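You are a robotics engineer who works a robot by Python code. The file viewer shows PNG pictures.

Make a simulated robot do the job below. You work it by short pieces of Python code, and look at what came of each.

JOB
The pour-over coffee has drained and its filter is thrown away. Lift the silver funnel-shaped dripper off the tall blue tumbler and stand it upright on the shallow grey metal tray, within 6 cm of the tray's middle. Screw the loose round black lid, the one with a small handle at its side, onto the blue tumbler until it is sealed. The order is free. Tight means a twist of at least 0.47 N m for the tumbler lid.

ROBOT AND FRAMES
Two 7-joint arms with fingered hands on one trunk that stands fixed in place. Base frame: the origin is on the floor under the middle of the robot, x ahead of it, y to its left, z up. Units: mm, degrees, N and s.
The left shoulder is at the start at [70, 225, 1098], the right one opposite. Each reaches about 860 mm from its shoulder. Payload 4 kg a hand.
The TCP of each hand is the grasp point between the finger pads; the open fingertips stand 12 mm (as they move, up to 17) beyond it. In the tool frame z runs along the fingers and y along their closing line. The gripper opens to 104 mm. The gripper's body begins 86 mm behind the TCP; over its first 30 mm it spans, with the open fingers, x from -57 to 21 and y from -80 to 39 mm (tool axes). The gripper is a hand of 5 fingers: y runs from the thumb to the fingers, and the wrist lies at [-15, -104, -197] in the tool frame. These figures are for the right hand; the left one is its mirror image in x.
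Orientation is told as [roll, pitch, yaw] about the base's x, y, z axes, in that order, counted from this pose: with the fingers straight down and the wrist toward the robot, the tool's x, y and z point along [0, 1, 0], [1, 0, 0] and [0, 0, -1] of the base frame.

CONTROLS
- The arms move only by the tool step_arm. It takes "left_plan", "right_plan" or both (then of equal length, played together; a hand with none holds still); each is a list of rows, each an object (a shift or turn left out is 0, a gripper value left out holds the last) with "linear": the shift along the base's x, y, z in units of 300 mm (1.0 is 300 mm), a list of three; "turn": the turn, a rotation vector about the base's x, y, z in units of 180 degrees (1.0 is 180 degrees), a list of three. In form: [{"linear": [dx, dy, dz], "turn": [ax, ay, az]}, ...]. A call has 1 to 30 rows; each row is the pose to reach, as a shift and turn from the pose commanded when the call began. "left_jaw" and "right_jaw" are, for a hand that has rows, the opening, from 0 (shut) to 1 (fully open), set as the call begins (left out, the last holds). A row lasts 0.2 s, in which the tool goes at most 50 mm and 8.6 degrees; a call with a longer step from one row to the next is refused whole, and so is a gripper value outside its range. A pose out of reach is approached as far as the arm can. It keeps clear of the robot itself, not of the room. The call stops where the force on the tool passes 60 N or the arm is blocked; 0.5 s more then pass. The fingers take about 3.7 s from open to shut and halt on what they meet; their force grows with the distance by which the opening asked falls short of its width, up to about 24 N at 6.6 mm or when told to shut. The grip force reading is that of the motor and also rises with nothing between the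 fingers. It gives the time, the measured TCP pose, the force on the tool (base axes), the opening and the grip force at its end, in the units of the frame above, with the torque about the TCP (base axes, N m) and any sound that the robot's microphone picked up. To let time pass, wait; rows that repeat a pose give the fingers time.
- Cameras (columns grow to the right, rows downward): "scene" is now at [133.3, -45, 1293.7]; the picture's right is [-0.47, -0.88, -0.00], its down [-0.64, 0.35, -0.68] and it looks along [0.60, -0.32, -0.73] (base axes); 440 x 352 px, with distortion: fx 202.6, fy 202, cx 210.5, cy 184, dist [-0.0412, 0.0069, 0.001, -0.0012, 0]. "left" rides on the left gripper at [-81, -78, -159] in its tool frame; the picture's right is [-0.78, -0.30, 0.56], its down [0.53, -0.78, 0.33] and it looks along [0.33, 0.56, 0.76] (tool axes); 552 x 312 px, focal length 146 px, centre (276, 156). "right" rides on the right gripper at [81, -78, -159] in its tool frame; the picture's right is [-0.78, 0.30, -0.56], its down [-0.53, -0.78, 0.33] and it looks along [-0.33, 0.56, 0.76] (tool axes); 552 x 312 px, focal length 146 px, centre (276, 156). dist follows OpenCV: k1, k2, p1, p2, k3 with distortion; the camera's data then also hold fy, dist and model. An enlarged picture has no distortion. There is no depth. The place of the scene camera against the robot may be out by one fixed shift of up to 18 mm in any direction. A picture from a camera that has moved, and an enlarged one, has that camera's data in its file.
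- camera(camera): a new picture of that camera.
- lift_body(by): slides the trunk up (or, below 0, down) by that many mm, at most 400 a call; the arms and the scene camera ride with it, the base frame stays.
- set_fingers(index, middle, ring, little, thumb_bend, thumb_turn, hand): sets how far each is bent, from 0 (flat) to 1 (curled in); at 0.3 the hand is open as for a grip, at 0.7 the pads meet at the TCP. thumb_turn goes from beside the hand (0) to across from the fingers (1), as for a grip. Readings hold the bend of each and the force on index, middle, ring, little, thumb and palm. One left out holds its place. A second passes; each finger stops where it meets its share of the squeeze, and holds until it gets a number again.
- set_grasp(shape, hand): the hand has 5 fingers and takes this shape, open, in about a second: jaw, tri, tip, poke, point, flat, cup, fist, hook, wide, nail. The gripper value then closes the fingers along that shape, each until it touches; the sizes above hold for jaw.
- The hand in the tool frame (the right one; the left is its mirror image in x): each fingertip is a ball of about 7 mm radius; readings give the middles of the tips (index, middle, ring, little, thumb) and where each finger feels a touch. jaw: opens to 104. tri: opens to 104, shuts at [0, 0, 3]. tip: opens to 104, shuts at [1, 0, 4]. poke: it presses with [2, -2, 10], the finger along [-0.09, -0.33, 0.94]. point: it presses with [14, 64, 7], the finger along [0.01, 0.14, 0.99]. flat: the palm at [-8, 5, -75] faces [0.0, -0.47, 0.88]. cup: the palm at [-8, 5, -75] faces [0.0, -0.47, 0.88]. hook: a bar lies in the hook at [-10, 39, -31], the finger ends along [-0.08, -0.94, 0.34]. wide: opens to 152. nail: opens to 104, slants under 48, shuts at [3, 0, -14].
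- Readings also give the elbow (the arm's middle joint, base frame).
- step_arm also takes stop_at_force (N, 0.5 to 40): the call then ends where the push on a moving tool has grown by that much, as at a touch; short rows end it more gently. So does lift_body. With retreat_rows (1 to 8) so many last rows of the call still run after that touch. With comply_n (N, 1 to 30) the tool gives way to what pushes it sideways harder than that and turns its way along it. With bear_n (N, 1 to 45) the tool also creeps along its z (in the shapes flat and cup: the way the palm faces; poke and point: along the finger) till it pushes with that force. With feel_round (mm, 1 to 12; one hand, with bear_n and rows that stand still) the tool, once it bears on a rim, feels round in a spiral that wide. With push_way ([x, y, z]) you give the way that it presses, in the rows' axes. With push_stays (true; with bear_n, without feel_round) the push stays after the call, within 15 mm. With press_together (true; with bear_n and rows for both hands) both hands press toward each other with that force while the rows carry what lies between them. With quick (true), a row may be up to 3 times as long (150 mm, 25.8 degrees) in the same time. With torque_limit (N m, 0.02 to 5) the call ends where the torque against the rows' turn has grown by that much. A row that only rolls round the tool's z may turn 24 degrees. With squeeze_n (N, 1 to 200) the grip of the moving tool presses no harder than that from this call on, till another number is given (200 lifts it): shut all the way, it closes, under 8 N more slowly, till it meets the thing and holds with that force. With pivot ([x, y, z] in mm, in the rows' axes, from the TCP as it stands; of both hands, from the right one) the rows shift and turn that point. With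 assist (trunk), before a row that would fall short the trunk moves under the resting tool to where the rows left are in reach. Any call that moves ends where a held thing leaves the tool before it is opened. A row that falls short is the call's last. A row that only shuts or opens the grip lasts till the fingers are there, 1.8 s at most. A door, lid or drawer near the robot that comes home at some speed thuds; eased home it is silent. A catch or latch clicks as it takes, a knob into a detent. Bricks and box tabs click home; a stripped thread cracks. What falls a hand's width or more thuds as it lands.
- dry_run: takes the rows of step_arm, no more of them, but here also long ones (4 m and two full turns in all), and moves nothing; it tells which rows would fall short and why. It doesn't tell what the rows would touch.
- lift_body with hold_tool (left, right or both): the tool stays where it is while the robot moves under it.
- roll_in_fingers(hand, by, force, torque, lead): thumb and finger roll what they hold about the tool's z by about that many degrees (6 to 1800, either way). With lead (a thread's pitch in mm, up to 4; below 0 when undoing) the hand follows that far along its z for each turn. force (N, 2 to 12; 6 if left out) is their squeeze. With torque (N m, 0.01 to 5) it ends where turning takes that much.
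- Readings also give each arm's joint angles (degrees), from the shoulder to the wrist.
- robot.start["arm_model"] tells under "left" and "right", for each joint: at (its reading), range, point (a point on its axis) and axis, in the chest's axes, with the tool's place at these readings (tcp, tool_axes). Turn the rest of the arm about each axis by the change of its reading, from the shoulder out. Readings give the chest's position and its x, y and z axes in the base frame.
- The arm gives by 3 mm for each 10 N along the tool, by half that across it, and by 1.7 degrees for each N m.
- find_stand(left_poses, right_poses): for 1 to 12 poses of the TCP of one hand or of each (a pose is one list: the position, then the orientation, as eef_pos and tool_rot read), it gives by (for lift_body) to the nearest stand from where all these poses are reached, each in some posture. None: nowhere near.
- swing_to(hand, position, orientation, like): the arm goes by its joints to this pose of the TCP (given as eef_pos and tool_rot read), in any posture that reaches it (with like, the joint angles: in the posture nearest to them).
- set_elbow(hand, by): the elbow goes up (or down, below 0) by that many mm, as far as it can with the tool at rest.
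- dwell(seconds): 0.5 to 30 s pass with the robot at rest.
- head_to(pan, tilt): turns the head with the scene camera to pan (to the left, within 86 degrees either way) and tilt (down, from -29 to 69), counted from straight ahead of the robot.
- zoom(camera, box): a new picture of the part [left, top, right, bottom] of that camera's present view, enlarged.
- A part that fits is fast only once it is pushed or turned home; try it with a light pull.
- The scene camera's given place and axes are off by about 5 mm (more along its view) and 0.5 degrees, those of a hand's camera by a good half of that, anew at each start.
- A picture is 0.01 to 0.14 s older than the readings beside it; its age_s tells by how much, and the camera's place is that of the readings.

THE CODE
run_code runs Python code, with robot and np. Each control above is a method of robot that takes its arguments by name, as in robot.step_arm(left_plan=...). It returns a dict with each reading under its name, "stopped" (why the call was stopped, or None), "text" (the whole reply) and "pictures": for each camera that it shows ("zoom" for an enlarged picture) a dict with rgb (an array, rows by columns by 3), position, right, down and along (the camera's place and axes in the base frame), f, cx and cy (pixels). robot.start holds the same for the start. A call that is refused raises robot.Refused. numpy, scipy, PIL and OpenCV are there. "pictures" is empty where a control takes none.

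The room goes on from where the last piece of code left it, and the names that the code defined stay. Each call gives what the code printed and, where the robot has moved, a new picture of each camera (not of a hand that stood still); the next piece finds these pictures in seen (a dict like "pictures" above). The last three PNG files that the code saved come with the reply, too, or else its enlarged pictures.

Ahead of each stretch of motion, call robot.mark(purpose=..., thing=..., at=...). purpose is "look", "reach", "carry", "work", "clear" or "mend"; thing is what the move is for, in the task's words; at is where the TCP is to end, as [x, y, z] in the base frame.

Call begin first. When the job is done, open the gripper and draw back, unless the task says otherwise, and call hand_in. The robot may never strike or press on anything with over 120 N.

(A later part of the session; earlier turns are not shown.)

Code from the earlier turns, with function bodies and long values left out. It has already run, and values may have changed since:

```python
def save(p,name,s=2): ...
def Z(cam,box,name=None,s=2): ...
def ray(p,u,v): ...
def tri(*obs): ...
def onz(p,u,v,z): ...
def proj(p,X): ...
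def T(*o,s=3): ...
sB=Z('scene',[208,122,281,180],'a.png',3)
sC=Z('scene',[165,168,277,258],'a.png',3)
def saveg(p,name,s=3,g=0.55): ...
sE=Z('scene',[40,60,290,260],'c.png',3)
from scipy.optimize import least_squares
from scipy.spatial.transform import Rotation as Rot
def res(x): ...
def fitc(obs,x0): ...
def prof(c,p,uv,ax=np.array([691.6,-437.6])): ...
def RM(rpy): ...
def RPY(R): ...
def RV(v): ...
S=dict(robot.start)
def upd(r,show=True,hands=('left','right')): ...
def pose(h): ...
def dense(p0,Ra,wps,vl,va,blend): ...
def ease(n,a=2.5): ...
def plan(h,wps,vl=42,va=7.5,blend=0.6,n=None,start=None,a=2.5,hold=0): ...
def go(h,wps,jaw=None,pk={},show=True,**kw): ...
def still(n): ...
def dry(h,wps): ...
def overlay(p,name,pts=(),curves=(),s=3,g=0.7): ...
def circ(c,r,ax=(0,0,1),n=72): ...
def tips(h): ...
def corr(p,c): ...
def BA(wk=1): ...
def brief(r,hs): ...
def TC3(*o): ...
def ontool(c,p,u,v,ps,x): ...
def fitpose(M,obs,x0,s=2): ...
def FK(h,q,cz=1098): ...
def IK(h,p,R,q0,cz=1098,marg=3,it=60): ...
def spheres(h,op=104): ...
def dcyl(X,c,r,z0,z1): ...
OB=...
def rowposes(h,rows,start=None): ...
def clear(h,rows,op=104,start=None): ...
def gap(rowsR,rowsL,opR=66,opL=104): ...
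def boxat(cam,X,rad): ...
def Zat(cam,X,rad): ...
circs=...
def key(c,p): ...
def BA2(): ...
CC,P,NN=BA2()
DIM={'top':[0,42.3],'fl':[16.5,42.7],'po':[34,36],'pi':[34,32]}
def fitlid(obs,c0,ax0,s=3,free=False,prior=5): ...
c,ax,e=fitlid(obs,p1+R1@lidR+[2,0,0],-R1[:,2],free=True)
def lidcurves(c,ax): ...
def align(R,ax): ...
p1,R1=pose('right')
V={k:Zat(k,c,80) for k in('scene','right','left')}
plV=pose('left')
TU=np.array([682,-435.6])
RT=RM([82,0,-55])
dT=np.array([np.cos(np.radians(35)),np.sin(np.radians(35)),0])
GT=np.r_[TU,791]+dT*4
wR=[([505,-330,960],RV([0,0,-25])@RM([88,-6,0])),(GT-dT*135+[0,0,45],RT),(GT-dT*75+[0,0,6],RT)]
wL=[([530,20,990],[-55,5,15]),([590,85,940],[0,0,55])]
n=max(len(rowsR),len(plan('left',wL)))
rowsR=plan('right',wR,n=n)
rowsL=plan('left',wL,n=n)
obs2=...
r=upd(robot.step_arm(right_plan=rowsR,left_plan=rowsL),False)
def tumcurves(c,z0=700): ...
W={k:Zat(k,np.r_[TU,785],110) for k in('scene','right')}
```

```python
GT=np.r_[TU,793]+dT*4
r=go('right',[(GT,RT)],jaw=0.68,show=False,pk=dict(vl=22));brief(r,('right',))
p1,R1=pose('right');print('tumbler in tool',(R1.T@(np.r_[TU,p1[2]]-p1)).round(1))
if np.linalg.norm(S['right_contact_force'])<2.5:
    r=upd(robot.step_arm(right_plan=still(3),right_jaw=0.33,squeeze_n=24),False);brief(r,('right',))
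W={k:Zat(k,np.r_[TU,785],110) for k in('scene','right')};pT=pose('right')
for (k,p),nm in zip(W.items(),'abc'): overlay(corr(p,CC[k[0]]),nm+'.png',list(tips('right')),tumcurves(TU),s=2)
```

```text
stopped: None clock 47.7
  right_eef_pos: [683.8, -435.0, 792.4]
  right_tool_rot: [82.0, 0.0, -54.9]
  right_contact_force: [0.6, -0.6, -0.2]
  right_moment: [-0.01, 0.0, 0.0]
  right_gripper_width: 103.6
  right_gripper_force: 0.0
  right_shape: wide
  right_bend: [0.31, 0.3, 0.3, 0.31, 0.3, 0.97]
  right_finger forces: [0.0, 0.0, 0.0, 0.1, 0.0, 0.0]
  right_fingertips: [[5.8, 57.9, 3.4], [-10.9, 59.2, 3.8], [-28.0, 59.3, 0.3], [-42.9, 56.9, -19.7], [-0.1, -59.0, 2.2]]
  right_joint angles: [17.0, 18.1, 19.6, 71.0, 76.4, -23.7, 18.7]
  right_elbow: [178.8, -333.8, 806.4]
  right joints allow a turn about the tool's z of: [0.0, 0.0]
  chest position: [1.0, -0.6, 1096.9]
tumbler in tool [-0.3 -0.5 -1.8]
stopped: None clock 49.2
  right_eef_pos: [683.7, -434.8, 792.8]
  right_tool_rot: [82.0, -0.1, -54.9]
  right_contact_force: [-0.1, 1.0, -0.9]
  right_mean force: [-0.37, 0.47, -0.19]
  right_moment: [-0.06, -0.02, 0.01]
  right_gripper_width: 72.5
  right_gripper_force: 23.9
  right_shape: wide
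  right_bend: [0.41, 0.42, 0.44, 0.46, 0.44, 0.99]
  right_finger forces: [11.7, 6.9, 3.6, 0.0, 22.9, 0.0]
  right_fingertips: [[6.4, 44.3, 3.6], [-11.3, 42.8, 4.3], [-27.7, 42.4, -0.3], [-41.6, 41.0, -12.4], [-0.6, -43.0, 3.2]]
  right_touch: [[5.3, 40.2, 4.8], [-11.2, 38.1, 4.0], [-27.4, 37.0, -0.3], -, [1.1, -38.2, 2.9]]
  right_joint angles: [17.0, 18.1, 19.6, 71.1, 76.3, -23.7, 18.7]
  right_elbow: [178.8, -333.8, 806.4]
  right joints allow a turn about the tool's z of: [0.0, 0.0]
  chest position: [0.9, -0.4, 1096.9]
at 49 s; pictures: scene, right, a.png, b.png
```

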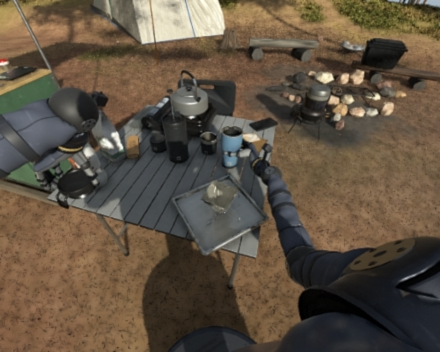

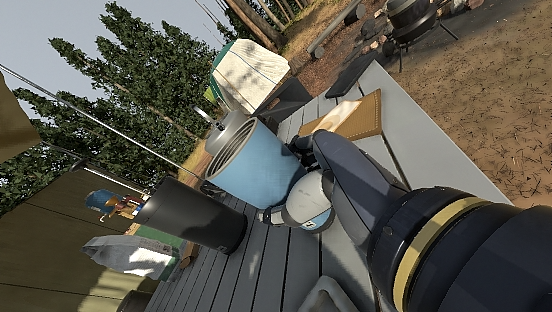

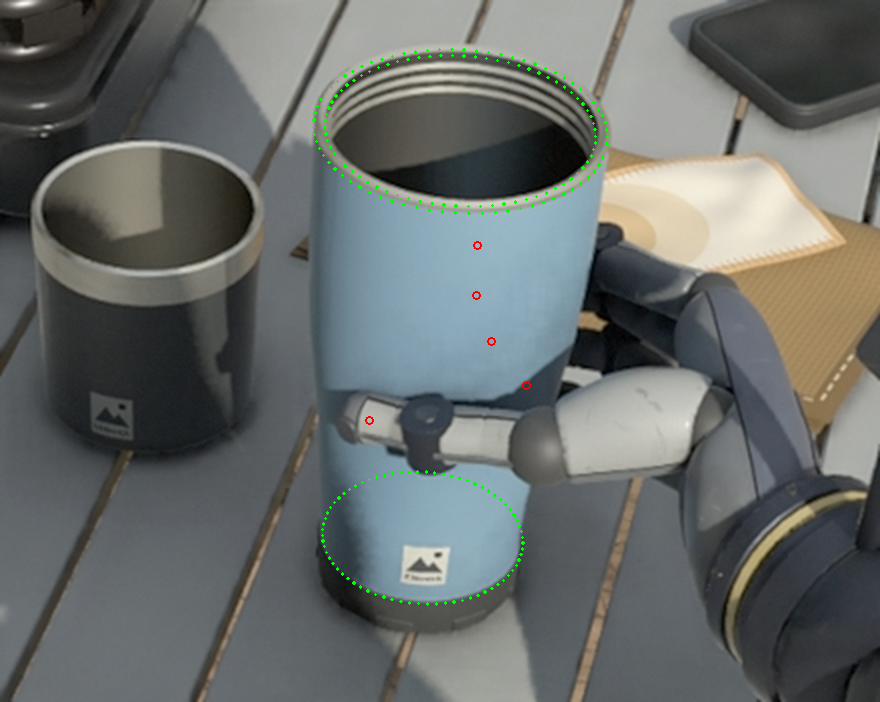

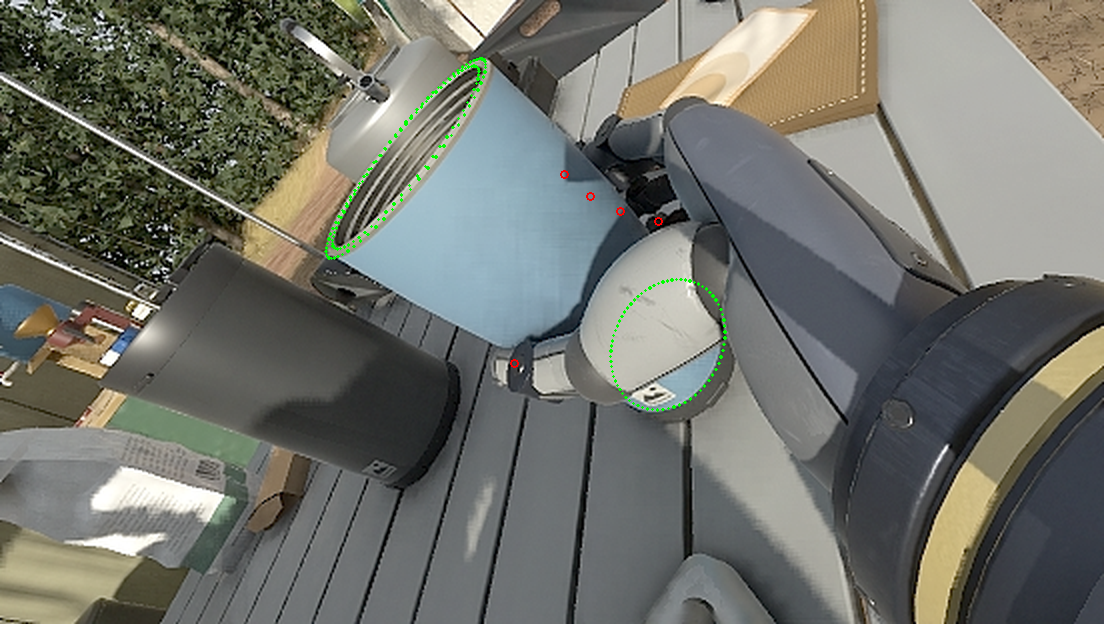

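```python
q=corr(sE,CC['s']);ed=[onz(q,u/3,v/3,700) for u,v in((1133,1030),(535,862),(57,732))];print(ed)
WS=np.array([586,-78.]);e=(ed[2]-ed[0])[:2];e/=np.linalg.norm(e);print('edge dist',np.cross(WS-ed[1][:2],e))
print('tray corner',onz(corr(sC,CC['s']),85/3,372/3,720))
GW=pT[0]+np.r_[WS-TU,0]
robot.mark(purpose='carry',thing='blue tumbler',at=GW.round().tolist())
r=go('right',[(pT[0]+[0,0,18],None)],show=False,pk=dict(vl=10));brief(r,('right',))
p1,R1=pose('right')
W={k:Zat(k,np.r_[TU,800],110) for k in('scene','right')}
for (k,p),nm in zip(W.items(),'abc'): overlay(corr(p,CC[k[0]]),nm+'.png',[],tumcurves(TU+(p1-pT[0])[:2],700+(p1-pT[0])[2]),s=2)
pp=Z('left',[330,150,552,312]);overlay(corr(pp,CC['l']),'c.png',[],[circ(np.r_[WS,700],34)],s=2)
wR=[(pT[0]+[0,0,118],None),(pT[0]+[-25,170,128],None),(GW+[0,0,112],None),(GW+[0,0,10],None)]
rows=plan('right',wR,vl=30,blend=0.9,a=3.5);print(len(rows));clear('right',rows,op=74)
for k in('drip','driplegs','cup','press'):print(k,[int(min(dcyl(np.array([p+[0,0,h]]),*OB[k])[0] for h in(-60,0,40))-42) for p,R in rowposes('right',rows)])
print(gap(rows,still(len(rows)),74,82));print(robot.dry_run(right_plan=rows)['text'])
```

```text
[array([ 285.3, -283.6,  700. ]), array([568.3,  -1.4, 700. ]), array([847., 281., 700.])]
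edge dist 66.57271190069919
tray corner [ 598.3 -135.9  720. ]
stopped: None clock 51.4
  right_eef_pos: [685.1, -434.2, 811.2]
  right_tool_rot: [82.0, 0.0, -54.9]
  right_contact_force: [0.0, -0.5, -5.6]
  right_moment: [0.01, 0.0, 0.04]
  right_gripper_width: 72.5
  right_gripper_force: 23.9
  right_shape: wide
  right_bend: [0.41, 0.42, 0.43, 0.46, 0.44, 1.0]
  right_finger forces: [11.4, 7.5, 4.1, 0.0, 23.0, 0.0]
  right_fingertips: [[5.2, 43.9, 4.2], [-11.3, 42.8, 4.3], [-27.7, 42.4, -0.3], [-41.6, 41.0, -12.4], [-2.5, -43.3, 3.2]]
  right_touch: [[5.2, 39.7, 4.2], [-11.5, 38.7, 4.1], [-28.3, 37.7, 0.1], -, [-2.0, -37.8, 3.2]]
  right_joint angles: [16.9, 18.4, 19.8, 74.8, 68.7, -25.0, 27.4]
  right_elbow: [180.6, -337.5, 806.9]
  right joints allow a turn about the tool's z of: [130.0, 0.0]
  chest position: [1.0, -0.3, 1097.8]
23
tum [-12, -12, -12, -8, -9, -9, -5, -3, 10, 37, 65, 93, 123, 152, 181, 210, 237, 255, 262, 263, 263, 263, 263]
driplegs [98, 106, 121, 141, 155, 157, 151, 146, 141, 137, 136, 134, 129, 126, 123, 122, 119, 111, 91, 68, 53, 45, 43]
drip [152, 152, 151, 151, 149, 138, 122, 107, 95, 86, 79, 73, 70, 71, 77, 86, 98, 105, 106, 106, 106, 106, 106]
driplegs [137, 139, 143, 151, 156, 150, 138, 127, 118, 112, 107, 103, 100, 99, 102, 108, 115, 115, 107, 97, 93, 91, 91]
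cup [48, 48, 49, 56, 65, 72, 78, 88, 102, 119, 139, 162, 186, 212, 238, 265, 289, 304, 308, 308, 308, 308, 308]
press [136, 136, 136, 136, 131, 119, 104, 91, 83, 79, 81, 91, 106, 124, 145, 167, 188, 203, 209, 210, 210, 210, 210]
[415, 410, 403, 394, 379, 357, 331, 306, 281, 257, 235, 216, 195, 174, 150, 122, 98, 86, 94, 112, 129, 139, 143]
every row is in reach
right fingertips at the last pose, as now bent (base frame): [[616.0, -111.0, 808.0], [613.0, -111.0, 791.0], [608.0, -114.0, 775.0], [596.0, -121.0, 763.0], [564.0, -41.0, 801.0]]
at 51 s; pictures: scene, right, a.png, b.png, c.png
```

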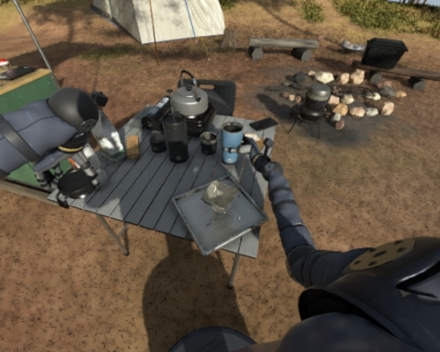

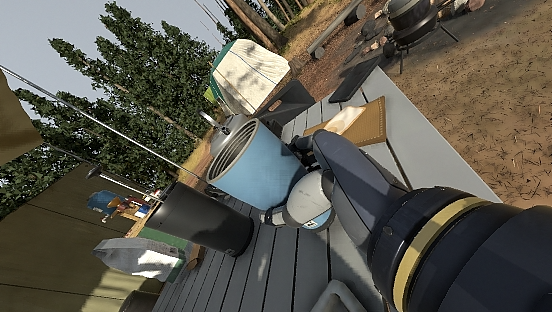

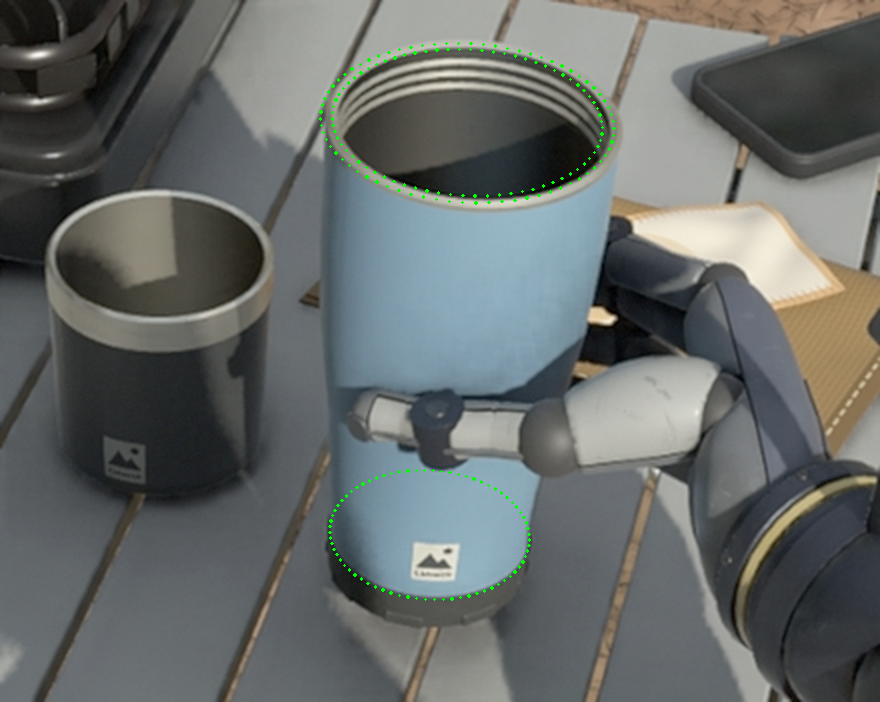

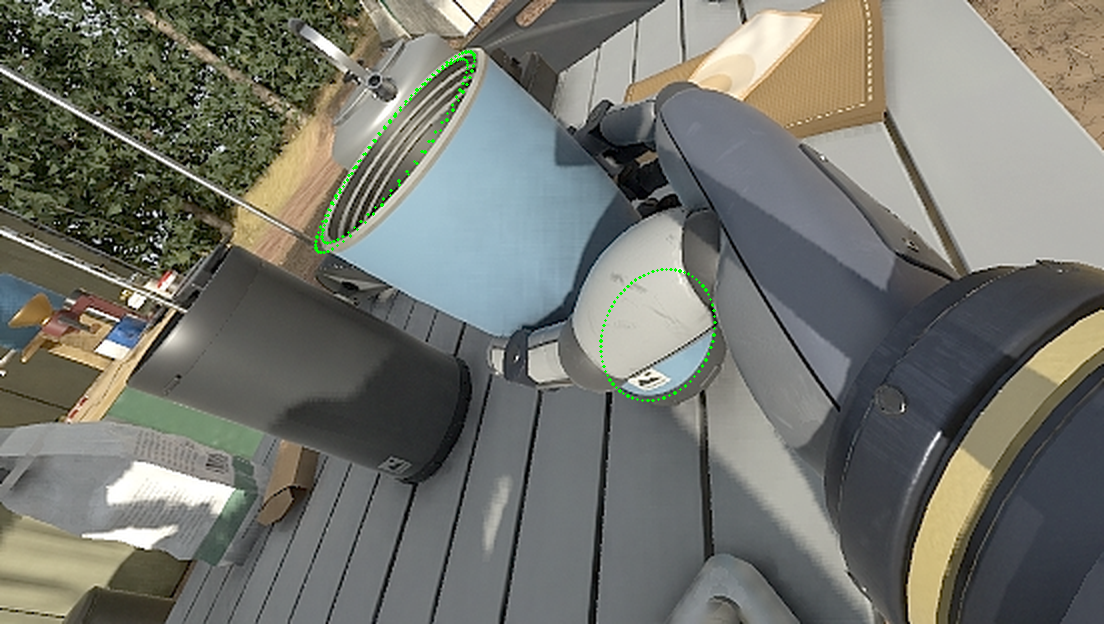

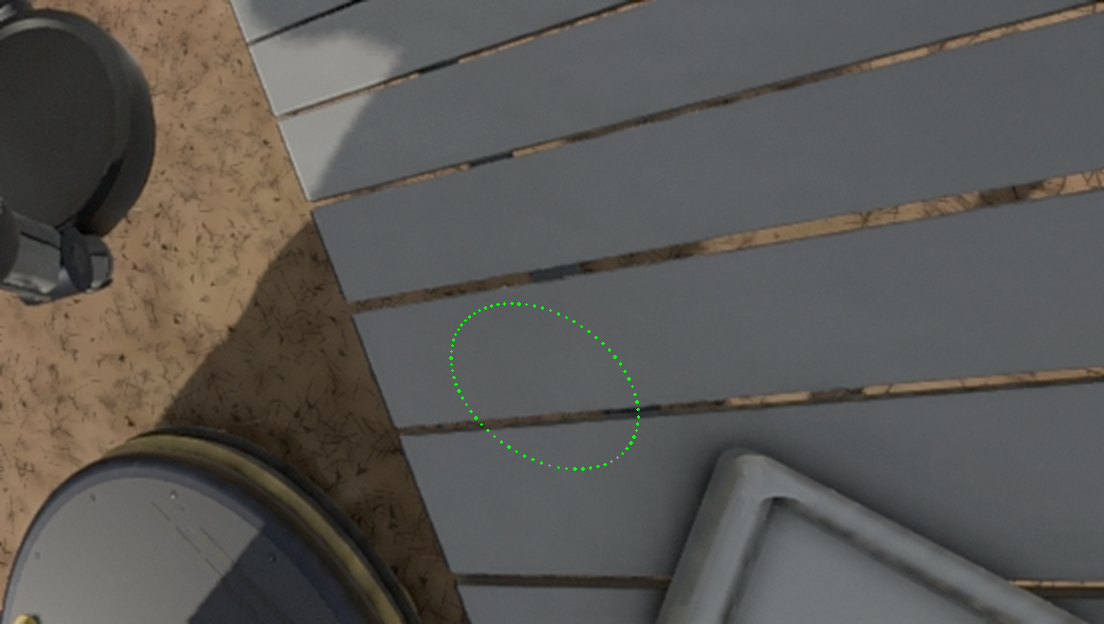

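```python
r=upd(robot.step_arm(right_plan=rows),False);brief(r,('right',))
if r['stopped'] is None:
    p1,R1=pose('right')
    r=go('right',[(p1+[0,0,-17],None)],show=False,pk=dict(vl=2.2,a=0.5),stop_at_force=6);brief(r,('right',))
p1,R1=pose('right');TW=TU+(p1-pT[0])[:2];print(TW)
W={k:Zat(k,np.r_[TW,795],110) for k in('scene','right','left')}
for (k,p),nm in zip(W.items(),'abc'): overlay(corr(p,CC[k[0]]),nm+'.png',[],tumcurves(TW),s=3)
```

```text
stopped: None clock 56.4
  right_eef_pos: [586.8, -78.1, 804.8]
  right_tool_rot: [82.1, 0.0, -54.9]
  right_contact_force: [-0.1, 0.5, -5.0]
  right_moment: [0.02, -0.05, -0.02]
  right_gripper_width: 71.2
  right_gripper_force: 23.9
  right_shape: wide
  right_bend: [0.41, 0.42, 0.44, 0.46, 0.45, 0.99]
  right_finger forces: [12.3, 7.0, 3.5, 0.0, 22.7, 0.1]
  right_fingertips: [[6.4, 43.9, 3.6], [-10.3, 41.9, 3.7], [-27.7, 42.4, -0.3], [-41.6, 41.0, -12.4], [-0.8, -42.8, 3.5]]
  right_touch: [[5.7, 40.1, 3.2], [-12.0, 38.7, 4.3], [-26.9, 36.0, -0.7], -, [-0.4, -38.2, 3.2]]
  right_joint angles: [4.2, 11.4, -32.8, 104.3, -54.3, -41.1, 149.9]
  right_elbow: [110.5, -280.0, 773.0]
  right joints allow a turn about the tool's z of: [120.0, -290.0]
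  chest position: [0.7, 0.1, 1098.3]
stopped: stopped in row 9 (right hand): the force on the tool changed by as much as was asked; the commanded pose now lies on the row's line, as far along as the tool got clock 58.8
  right_eef_pos: [587.3, -75.5, 792.4]
  right_tool_rot: [82.0, -0.1, -54.9]
  right_contact_force: [1.0, 0.9, -1.1]
  right_moment: [-0.04, 0.0, 0.0]
  right_gripper_width: 70.3
  right_gripper_force: 24.0
  right_shape: wide
  right_bend: [0.41, 0.42, 0.44, 0.46, 0.46, 0.99]
  right_finger forces: [12.4, 7.0, 3.6, 0.0, 22.7, 0.0]
  right_fingertips: [[5.8, 44.5, 4.1], [-10.3, 41.9, 3.7], [-28.0, 40.6, 0.0], [-41.6, 41.0, -12.4], [0.4, -43.4, 3.4]]
  right_touch: [[6.3, 41.1, 4.4], [-11.0, 38.9, 3.2], [-27.3, 37.0, 1.2], -, [1.0, -38.0, 3.2]]
  right_joint angles: [3.6, 10.4, -32.4, 102.2, -57.1, -39.4, 152.0]
  right_elbow: [109.4, -274.0, 772.1]
  right joints allow a turn about the tool's z of: [120.0, -290.0]
  chest position: [0.2, 0.2, 1098.3]
  stopped in row 9 (right hand): the force on the tool changed by as much as was asked; the commanded pose now lies on the row's line, as far along as the tool got
[585.6 -76.3]
at 59 s; pictures: scene, right, a.png, b.png, c.png
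```

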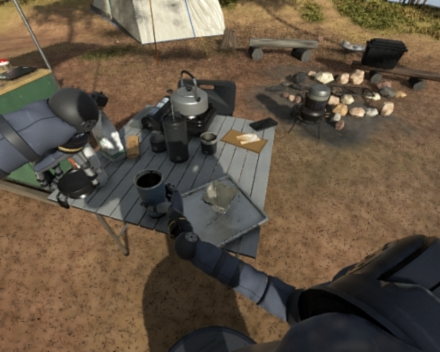

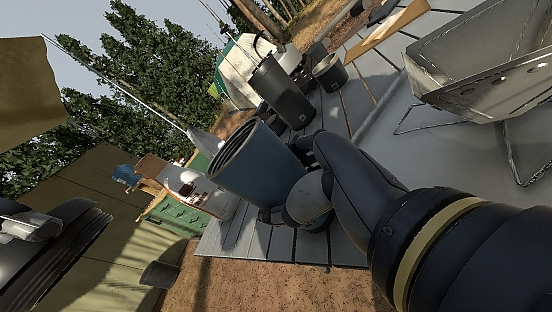

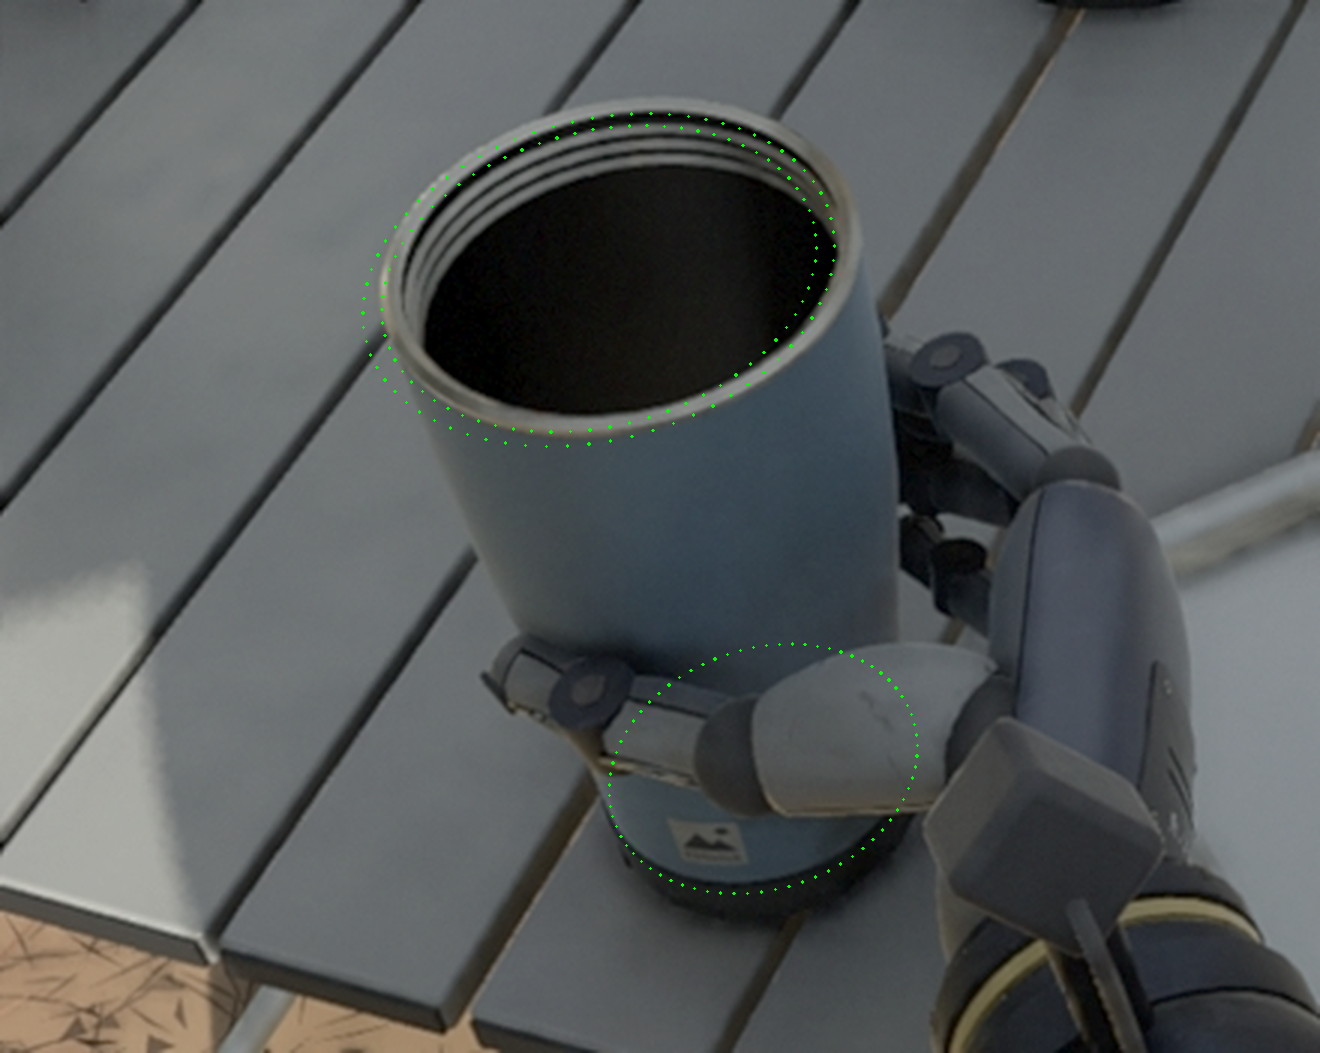

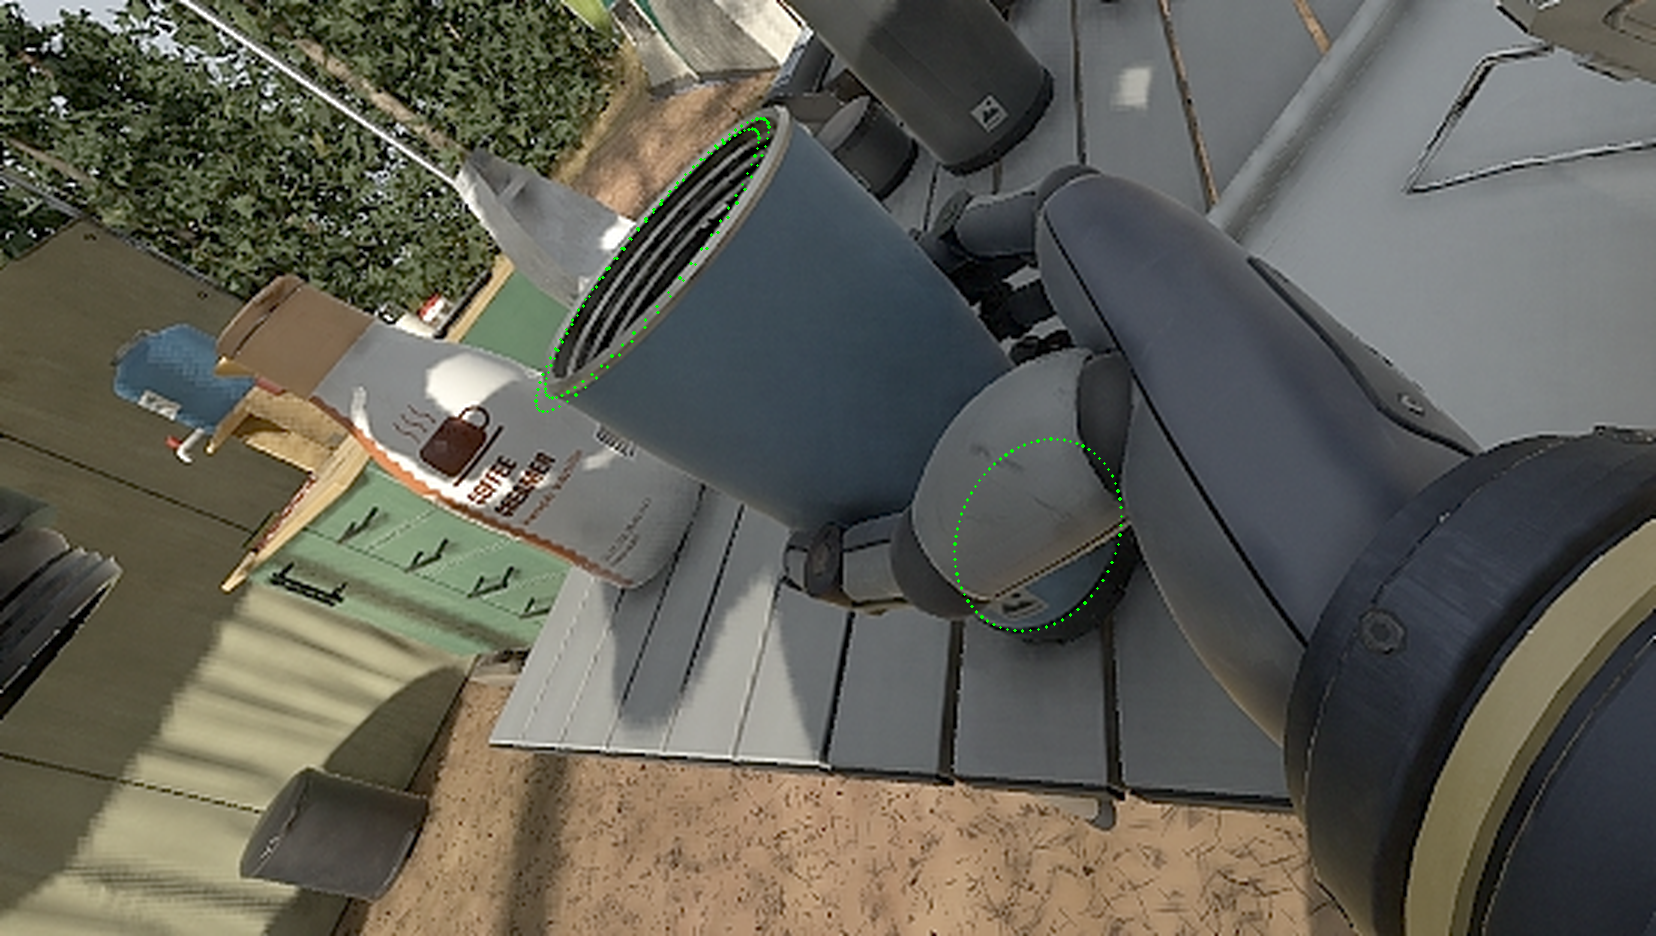

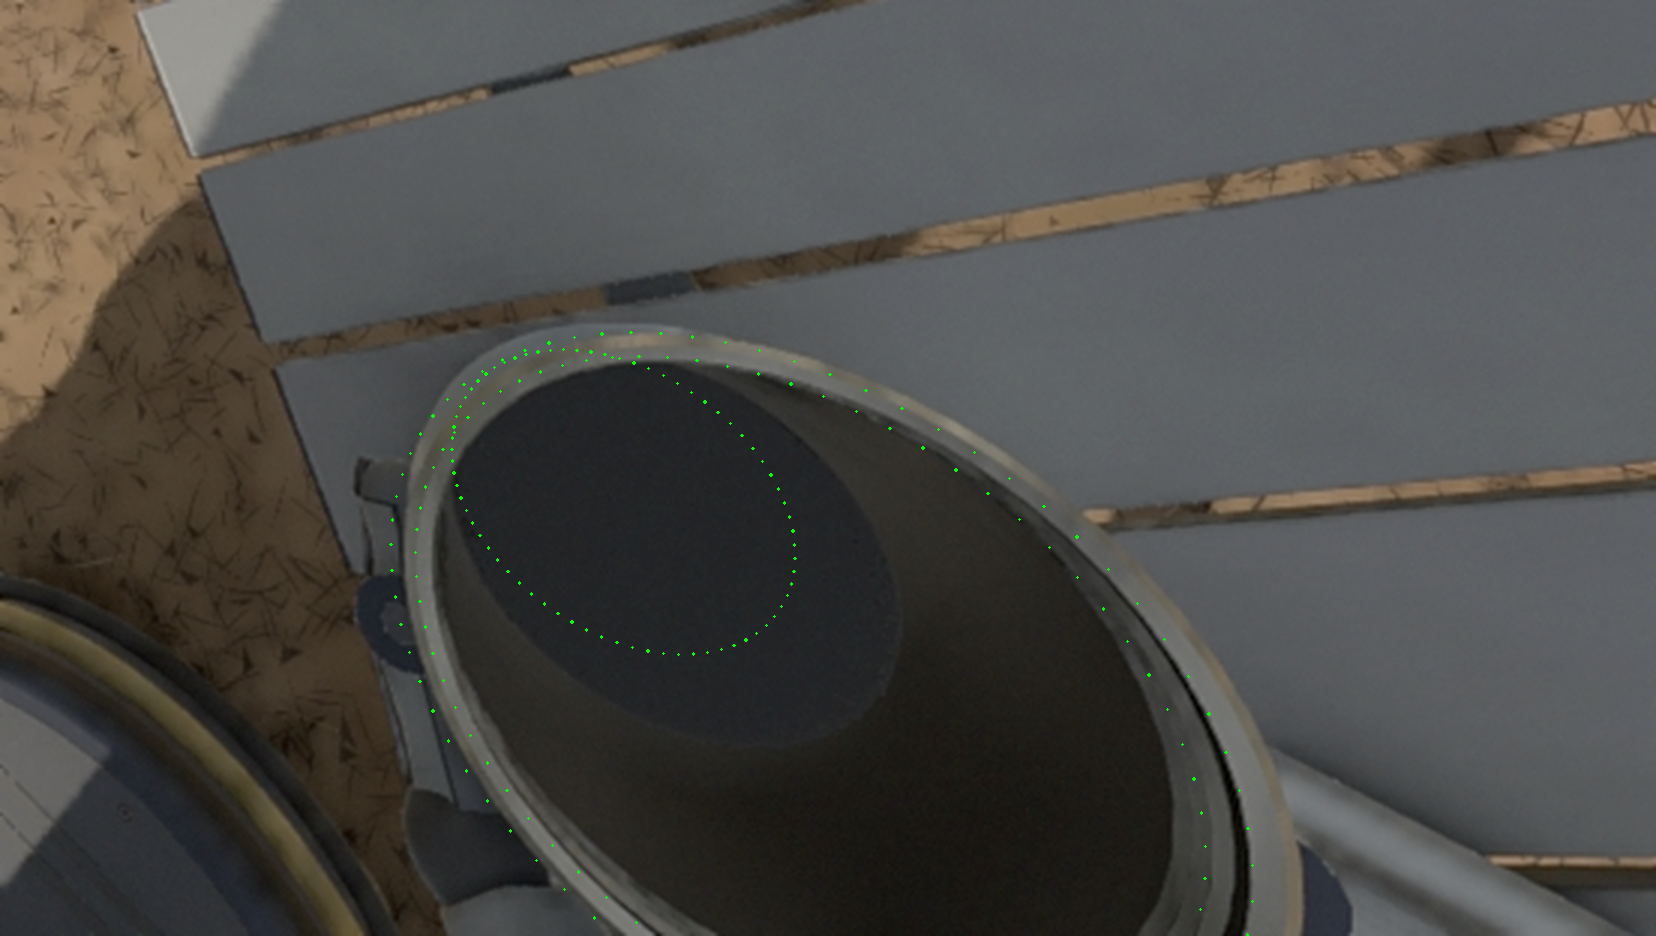

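```python
rimobs=[('s',W['scene'],[(404,285),(440,205),(540,137),(655,114),(770,140),(838,245),(800,325),(700,393),(580,415),(470,390),(418,340)]),('l',W['left'],[(432,560),(455,455),(530,385),(640,362),(790,378),(950,452),(1100,575),(1210,725),(1256,880),(460,705),(540,835),(640,922)]),('r',W['right'],[(557,368),(600,280),(680,180),(762,122),(775,135),(735,215),(660,305),(580,372)])]
for sub in('slr','sr','sl'):print(sub,fitc([o for o in rimobs if o[0] in sub],[586,-78,868,38.5]))
def fitfix(obs,z,R,c0):
    def f(x):
        return [np.hypot(*(onz2(corr(p,CC[c]),u/3,v/3,z)[:2]-x))-R for c,p,uv in obs for u,v in uv]
    o=least_squares(f,c0);return o.x.round(1),np.sqrt(np.mean(o.fun**2)).round(2)
def onz2(p,u,v,z):
    o,d=ray(p,u,v);return o+d*(z-o[2])/d[2]
for o in rimobs:print(o[0],fitfix([o],868.4,38.6,TW))
print('base',fitfix([('s',W['scene'],[(612,812),(640,855),(700,882),(770,880),(840,855),(885,818)])],715,32.7,TW),fitfix([('r',W['right'],[(972,610),(1000,628),(1040,628),(1085,605),(1115,565),(1124,535)])],715,32.7,TW))
print('orig rim',fitfix([circs['rimI'][1][0]],868.4,38.6,TU),'orig base',fitfix([('s',sB,[(246,735),(290,790),(380,814),(470,795),(514,735)])],715,32.7,TU))
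for y0 in(55,65,75):
    print(y0,dry('left',[([590,-80,925],[0,0,y0]),([590,-80,895],[0,0,y0])]+[([590,-80,884],[0,0,y]) for y in (30,0,-40,-80,-100,-110,-120,-130)]+[([590,-80,902],[0,0,y]) for y in (-100,-60,0,30,y0)]).split('\n')[0])
```

```text
slr (array([586.2, -80.1, 868.4,  39.2]), np.float64(1.62))
sr (array([586.8, -81. , 868.3,  39.2]), np.float64(1.76))
sl (array([586. , -79.6, 869.5,  38.8]), np.float64(0.98))
s (array([587.2, -80.8]), np.float64(0.46))
l (array([586.2, -78.5]), np.float64(0.71))
r (array([585.4, -80.9]), np.float64(2.65))
base (array([587.8, -76.6]), np.float64(0.25)) (array([584.9, -76.5]), np.float64(0.55))
orig rim (array([ 682.5, -434.8]), np.float64(0.76)) orig base (array([ 682.4, -434.8]), np.float64(0.21))
55 left hand would fall short: row 10, 11 (row 10: the arm would meet the robot's body; short by 0.0 mm and 160.0 degrees; another posture of the arm reaches the last pose; with assist the robot looks for a place from which the rows are in reach)
65 left hand would fall short: row 10, 11 (row 10: the arm would meet the robot's body; short by 1.0 mm and 160.0 degrees; another posture of the arm reaches the last pose; with assist the robot looks for a place from which the rows are in reach)
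75 left hand would fall short: row 1, 2, 10, 11, 15 (row 1: the arm would meet the robot's body; short by 7.0 mm and 1.0 degrees; no clear posture reaches the last pose from here; it does with the tool turned by [-4.0, -14.0, 0.0] degrees about the base axes; with assist the robot looks for a place from which the rows are in reach)
at 59 s; pictures: scene
```

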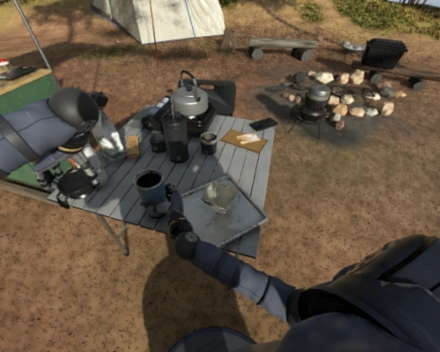

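```python
lidL=np.array([3.3,0.8,-4.]);axL=np.array([0,-0.015,1.]);axL/=np.linalg.norm(axL)
def Lpose(top,yaw):
    v=np.cross(axL,[0,0,1]);Q=Rot.from_rotvec(v).as_matrix();R=RM([0,0,yaw])@Q;return np.array(top,float)-R@lidL,R
TW=np.array([586.5,-76.7]);ZR=868.4
p1,R1=pose('right');pv=np.array([587,-109.5,700]);Rx=RV([-1.6,0,0])
rowsL=plan('left',[Lpose([586.5,-60,ZR+60],64),Lpose([*TW,ZR+34.3+9],65)],vl=34);n=len(rowsL)
rowsR=plan('right',[(pv+Rx@(p1-pv)+[0,0,-0.5],Rx@R1)],n=n)
print(robot.dry_run(right_plan=rowsR,left_plan=rowsL)['text'],gap(rowsR,rowsL,74,82))
assert 'every row' in robot.dry_run(right_plan=rowsR,left_plan=rowsL)['text']
robot.mark(purpose='carry',thing='black lid',at=Lpose([*TW,ZR+22],65)[0].round().tolist())
r=upd(robot.step_arm(right_plan=rowsR,left_plan=rowsL),False);brief(r,('right','left'))
def views(rad=75,s=3,ov=True,g=0.5):
    global W
    W={k:Zat(k,np.r_[TW,878],rad) for k in('scene','right','left')};pl,Rl=pose('left')
    for (k,p),nm in zip(W.items(),'abc'): overlay(corr(p,CC[k[0]]),nm+'.png',[],(tumcurves(TW)[1:]+lidcurves(pl+Rl@lidL,Rl@axL)[:3]) if ov else [],s=s,g=g)
views(ov=False)
```

```text
every row is in reach
left fingertips at the last pose, as now bent (base frame): [[616.0, -37.0, 905.0], [600.0, -30.0, 905.0], [584.0, -28.0, 908.0], [570.0, -21.0, 922.0], [570.0, -121.0, 905.0]]
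right fingertips at the last pose, as now bent (base frame): [[616.0, -109.0, 796.0], [613.0, -109.0, 779.0], [607.0, -112.0, 763.0], [596.0, -120.0, 751.0], [565.0, -38.0, 790.0]] [148, 138, 125, 115, 106, 94, 82, 78]
stopped: None clock 60.8
  left_eef_pos: [590.1, -78.9, 909.3]
  left_tool_rot: [0.0, -0.9, 64.9]
  left_contact_force: [0.1, 0.4, -0.9]
  left_moment: [0.0, 0.0, -0.01]
  left_gripper_width: 81.3
  left_gripper_force: 18.1
  left_shape: jaw
  left_bend: [0.39, 0.38, 0.43, 0.44, 0.4, 0.99]
  left_finger forces: [8.8, 5.5, 2.6, 0.0, 16.2, 0.0]
  left_fingertips: [[-6.1, 47.4, 3.8], [10.7, 47.3, 3.4], [26.7, 42.3, 1.7], [41.7, 43.8, -12.3], [-0.1, -47.0, 2.9]]
  left_touch: [[-6.2, 42.1, 4.0], [9.7, 43.5, 4.3], [24.4, 38.1, 0.8], -, [-0.3, -41.7, 3.0]]
  left_joint angles: [94.1, -18.9, -96.5, 45.2, 67.4, -110.0, 123.7]
  left_elbow: [373.5, 98.2, 1116.3]
  right_eef_pos: [587.3, -75.2, 792.4]
  right_tool_rot: [81.3, -0.9, -55.0]
  right_contact_force: [1.0, -0.7, 0.8]
  right_moment: [0.03, 0.01, -0.02]
  right_gripper_width: 70.4
  right_gripper_force: 23.8
  right_shape: wide
  right_bend: [0.41, 0.42, 0.44, 0.46, 0.46, 0.99]
  right_finger forces: [12.8, 7.1, 3.6, 0.0, 21.7, 0.0]
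  right_fingertips: [[5.8, 44.5, 4.1], [-11.0, 43.5, 4.2], [-28.4, 42.0, 0.3], [-41.6, 41.0, -12.4], [-0.2, -42.9, 3.3]]
  right_touch: [[6.3, 40.5, 3.3], [-10.2, 39.3, 4.7], [-27.1, 37.7, -0.1], -, [1.5, -38.0, 2.9]]
  right_joint angles: [3.6, 10.3, -32.5, 102.3, -56.9, -39.9, 150.5]
  right_elbow: [106.0, -273.7, 772.1]
  left joints allow a turn about the tool's z of: [190.0, 0.0]
  right joints allow a turn about the tool's z of: [110.0, -290.0]
  chest position: [0.8, 0.1, 1097.2]
at 61 s; pictures: scene, left, a.png, b.png, c.png
```

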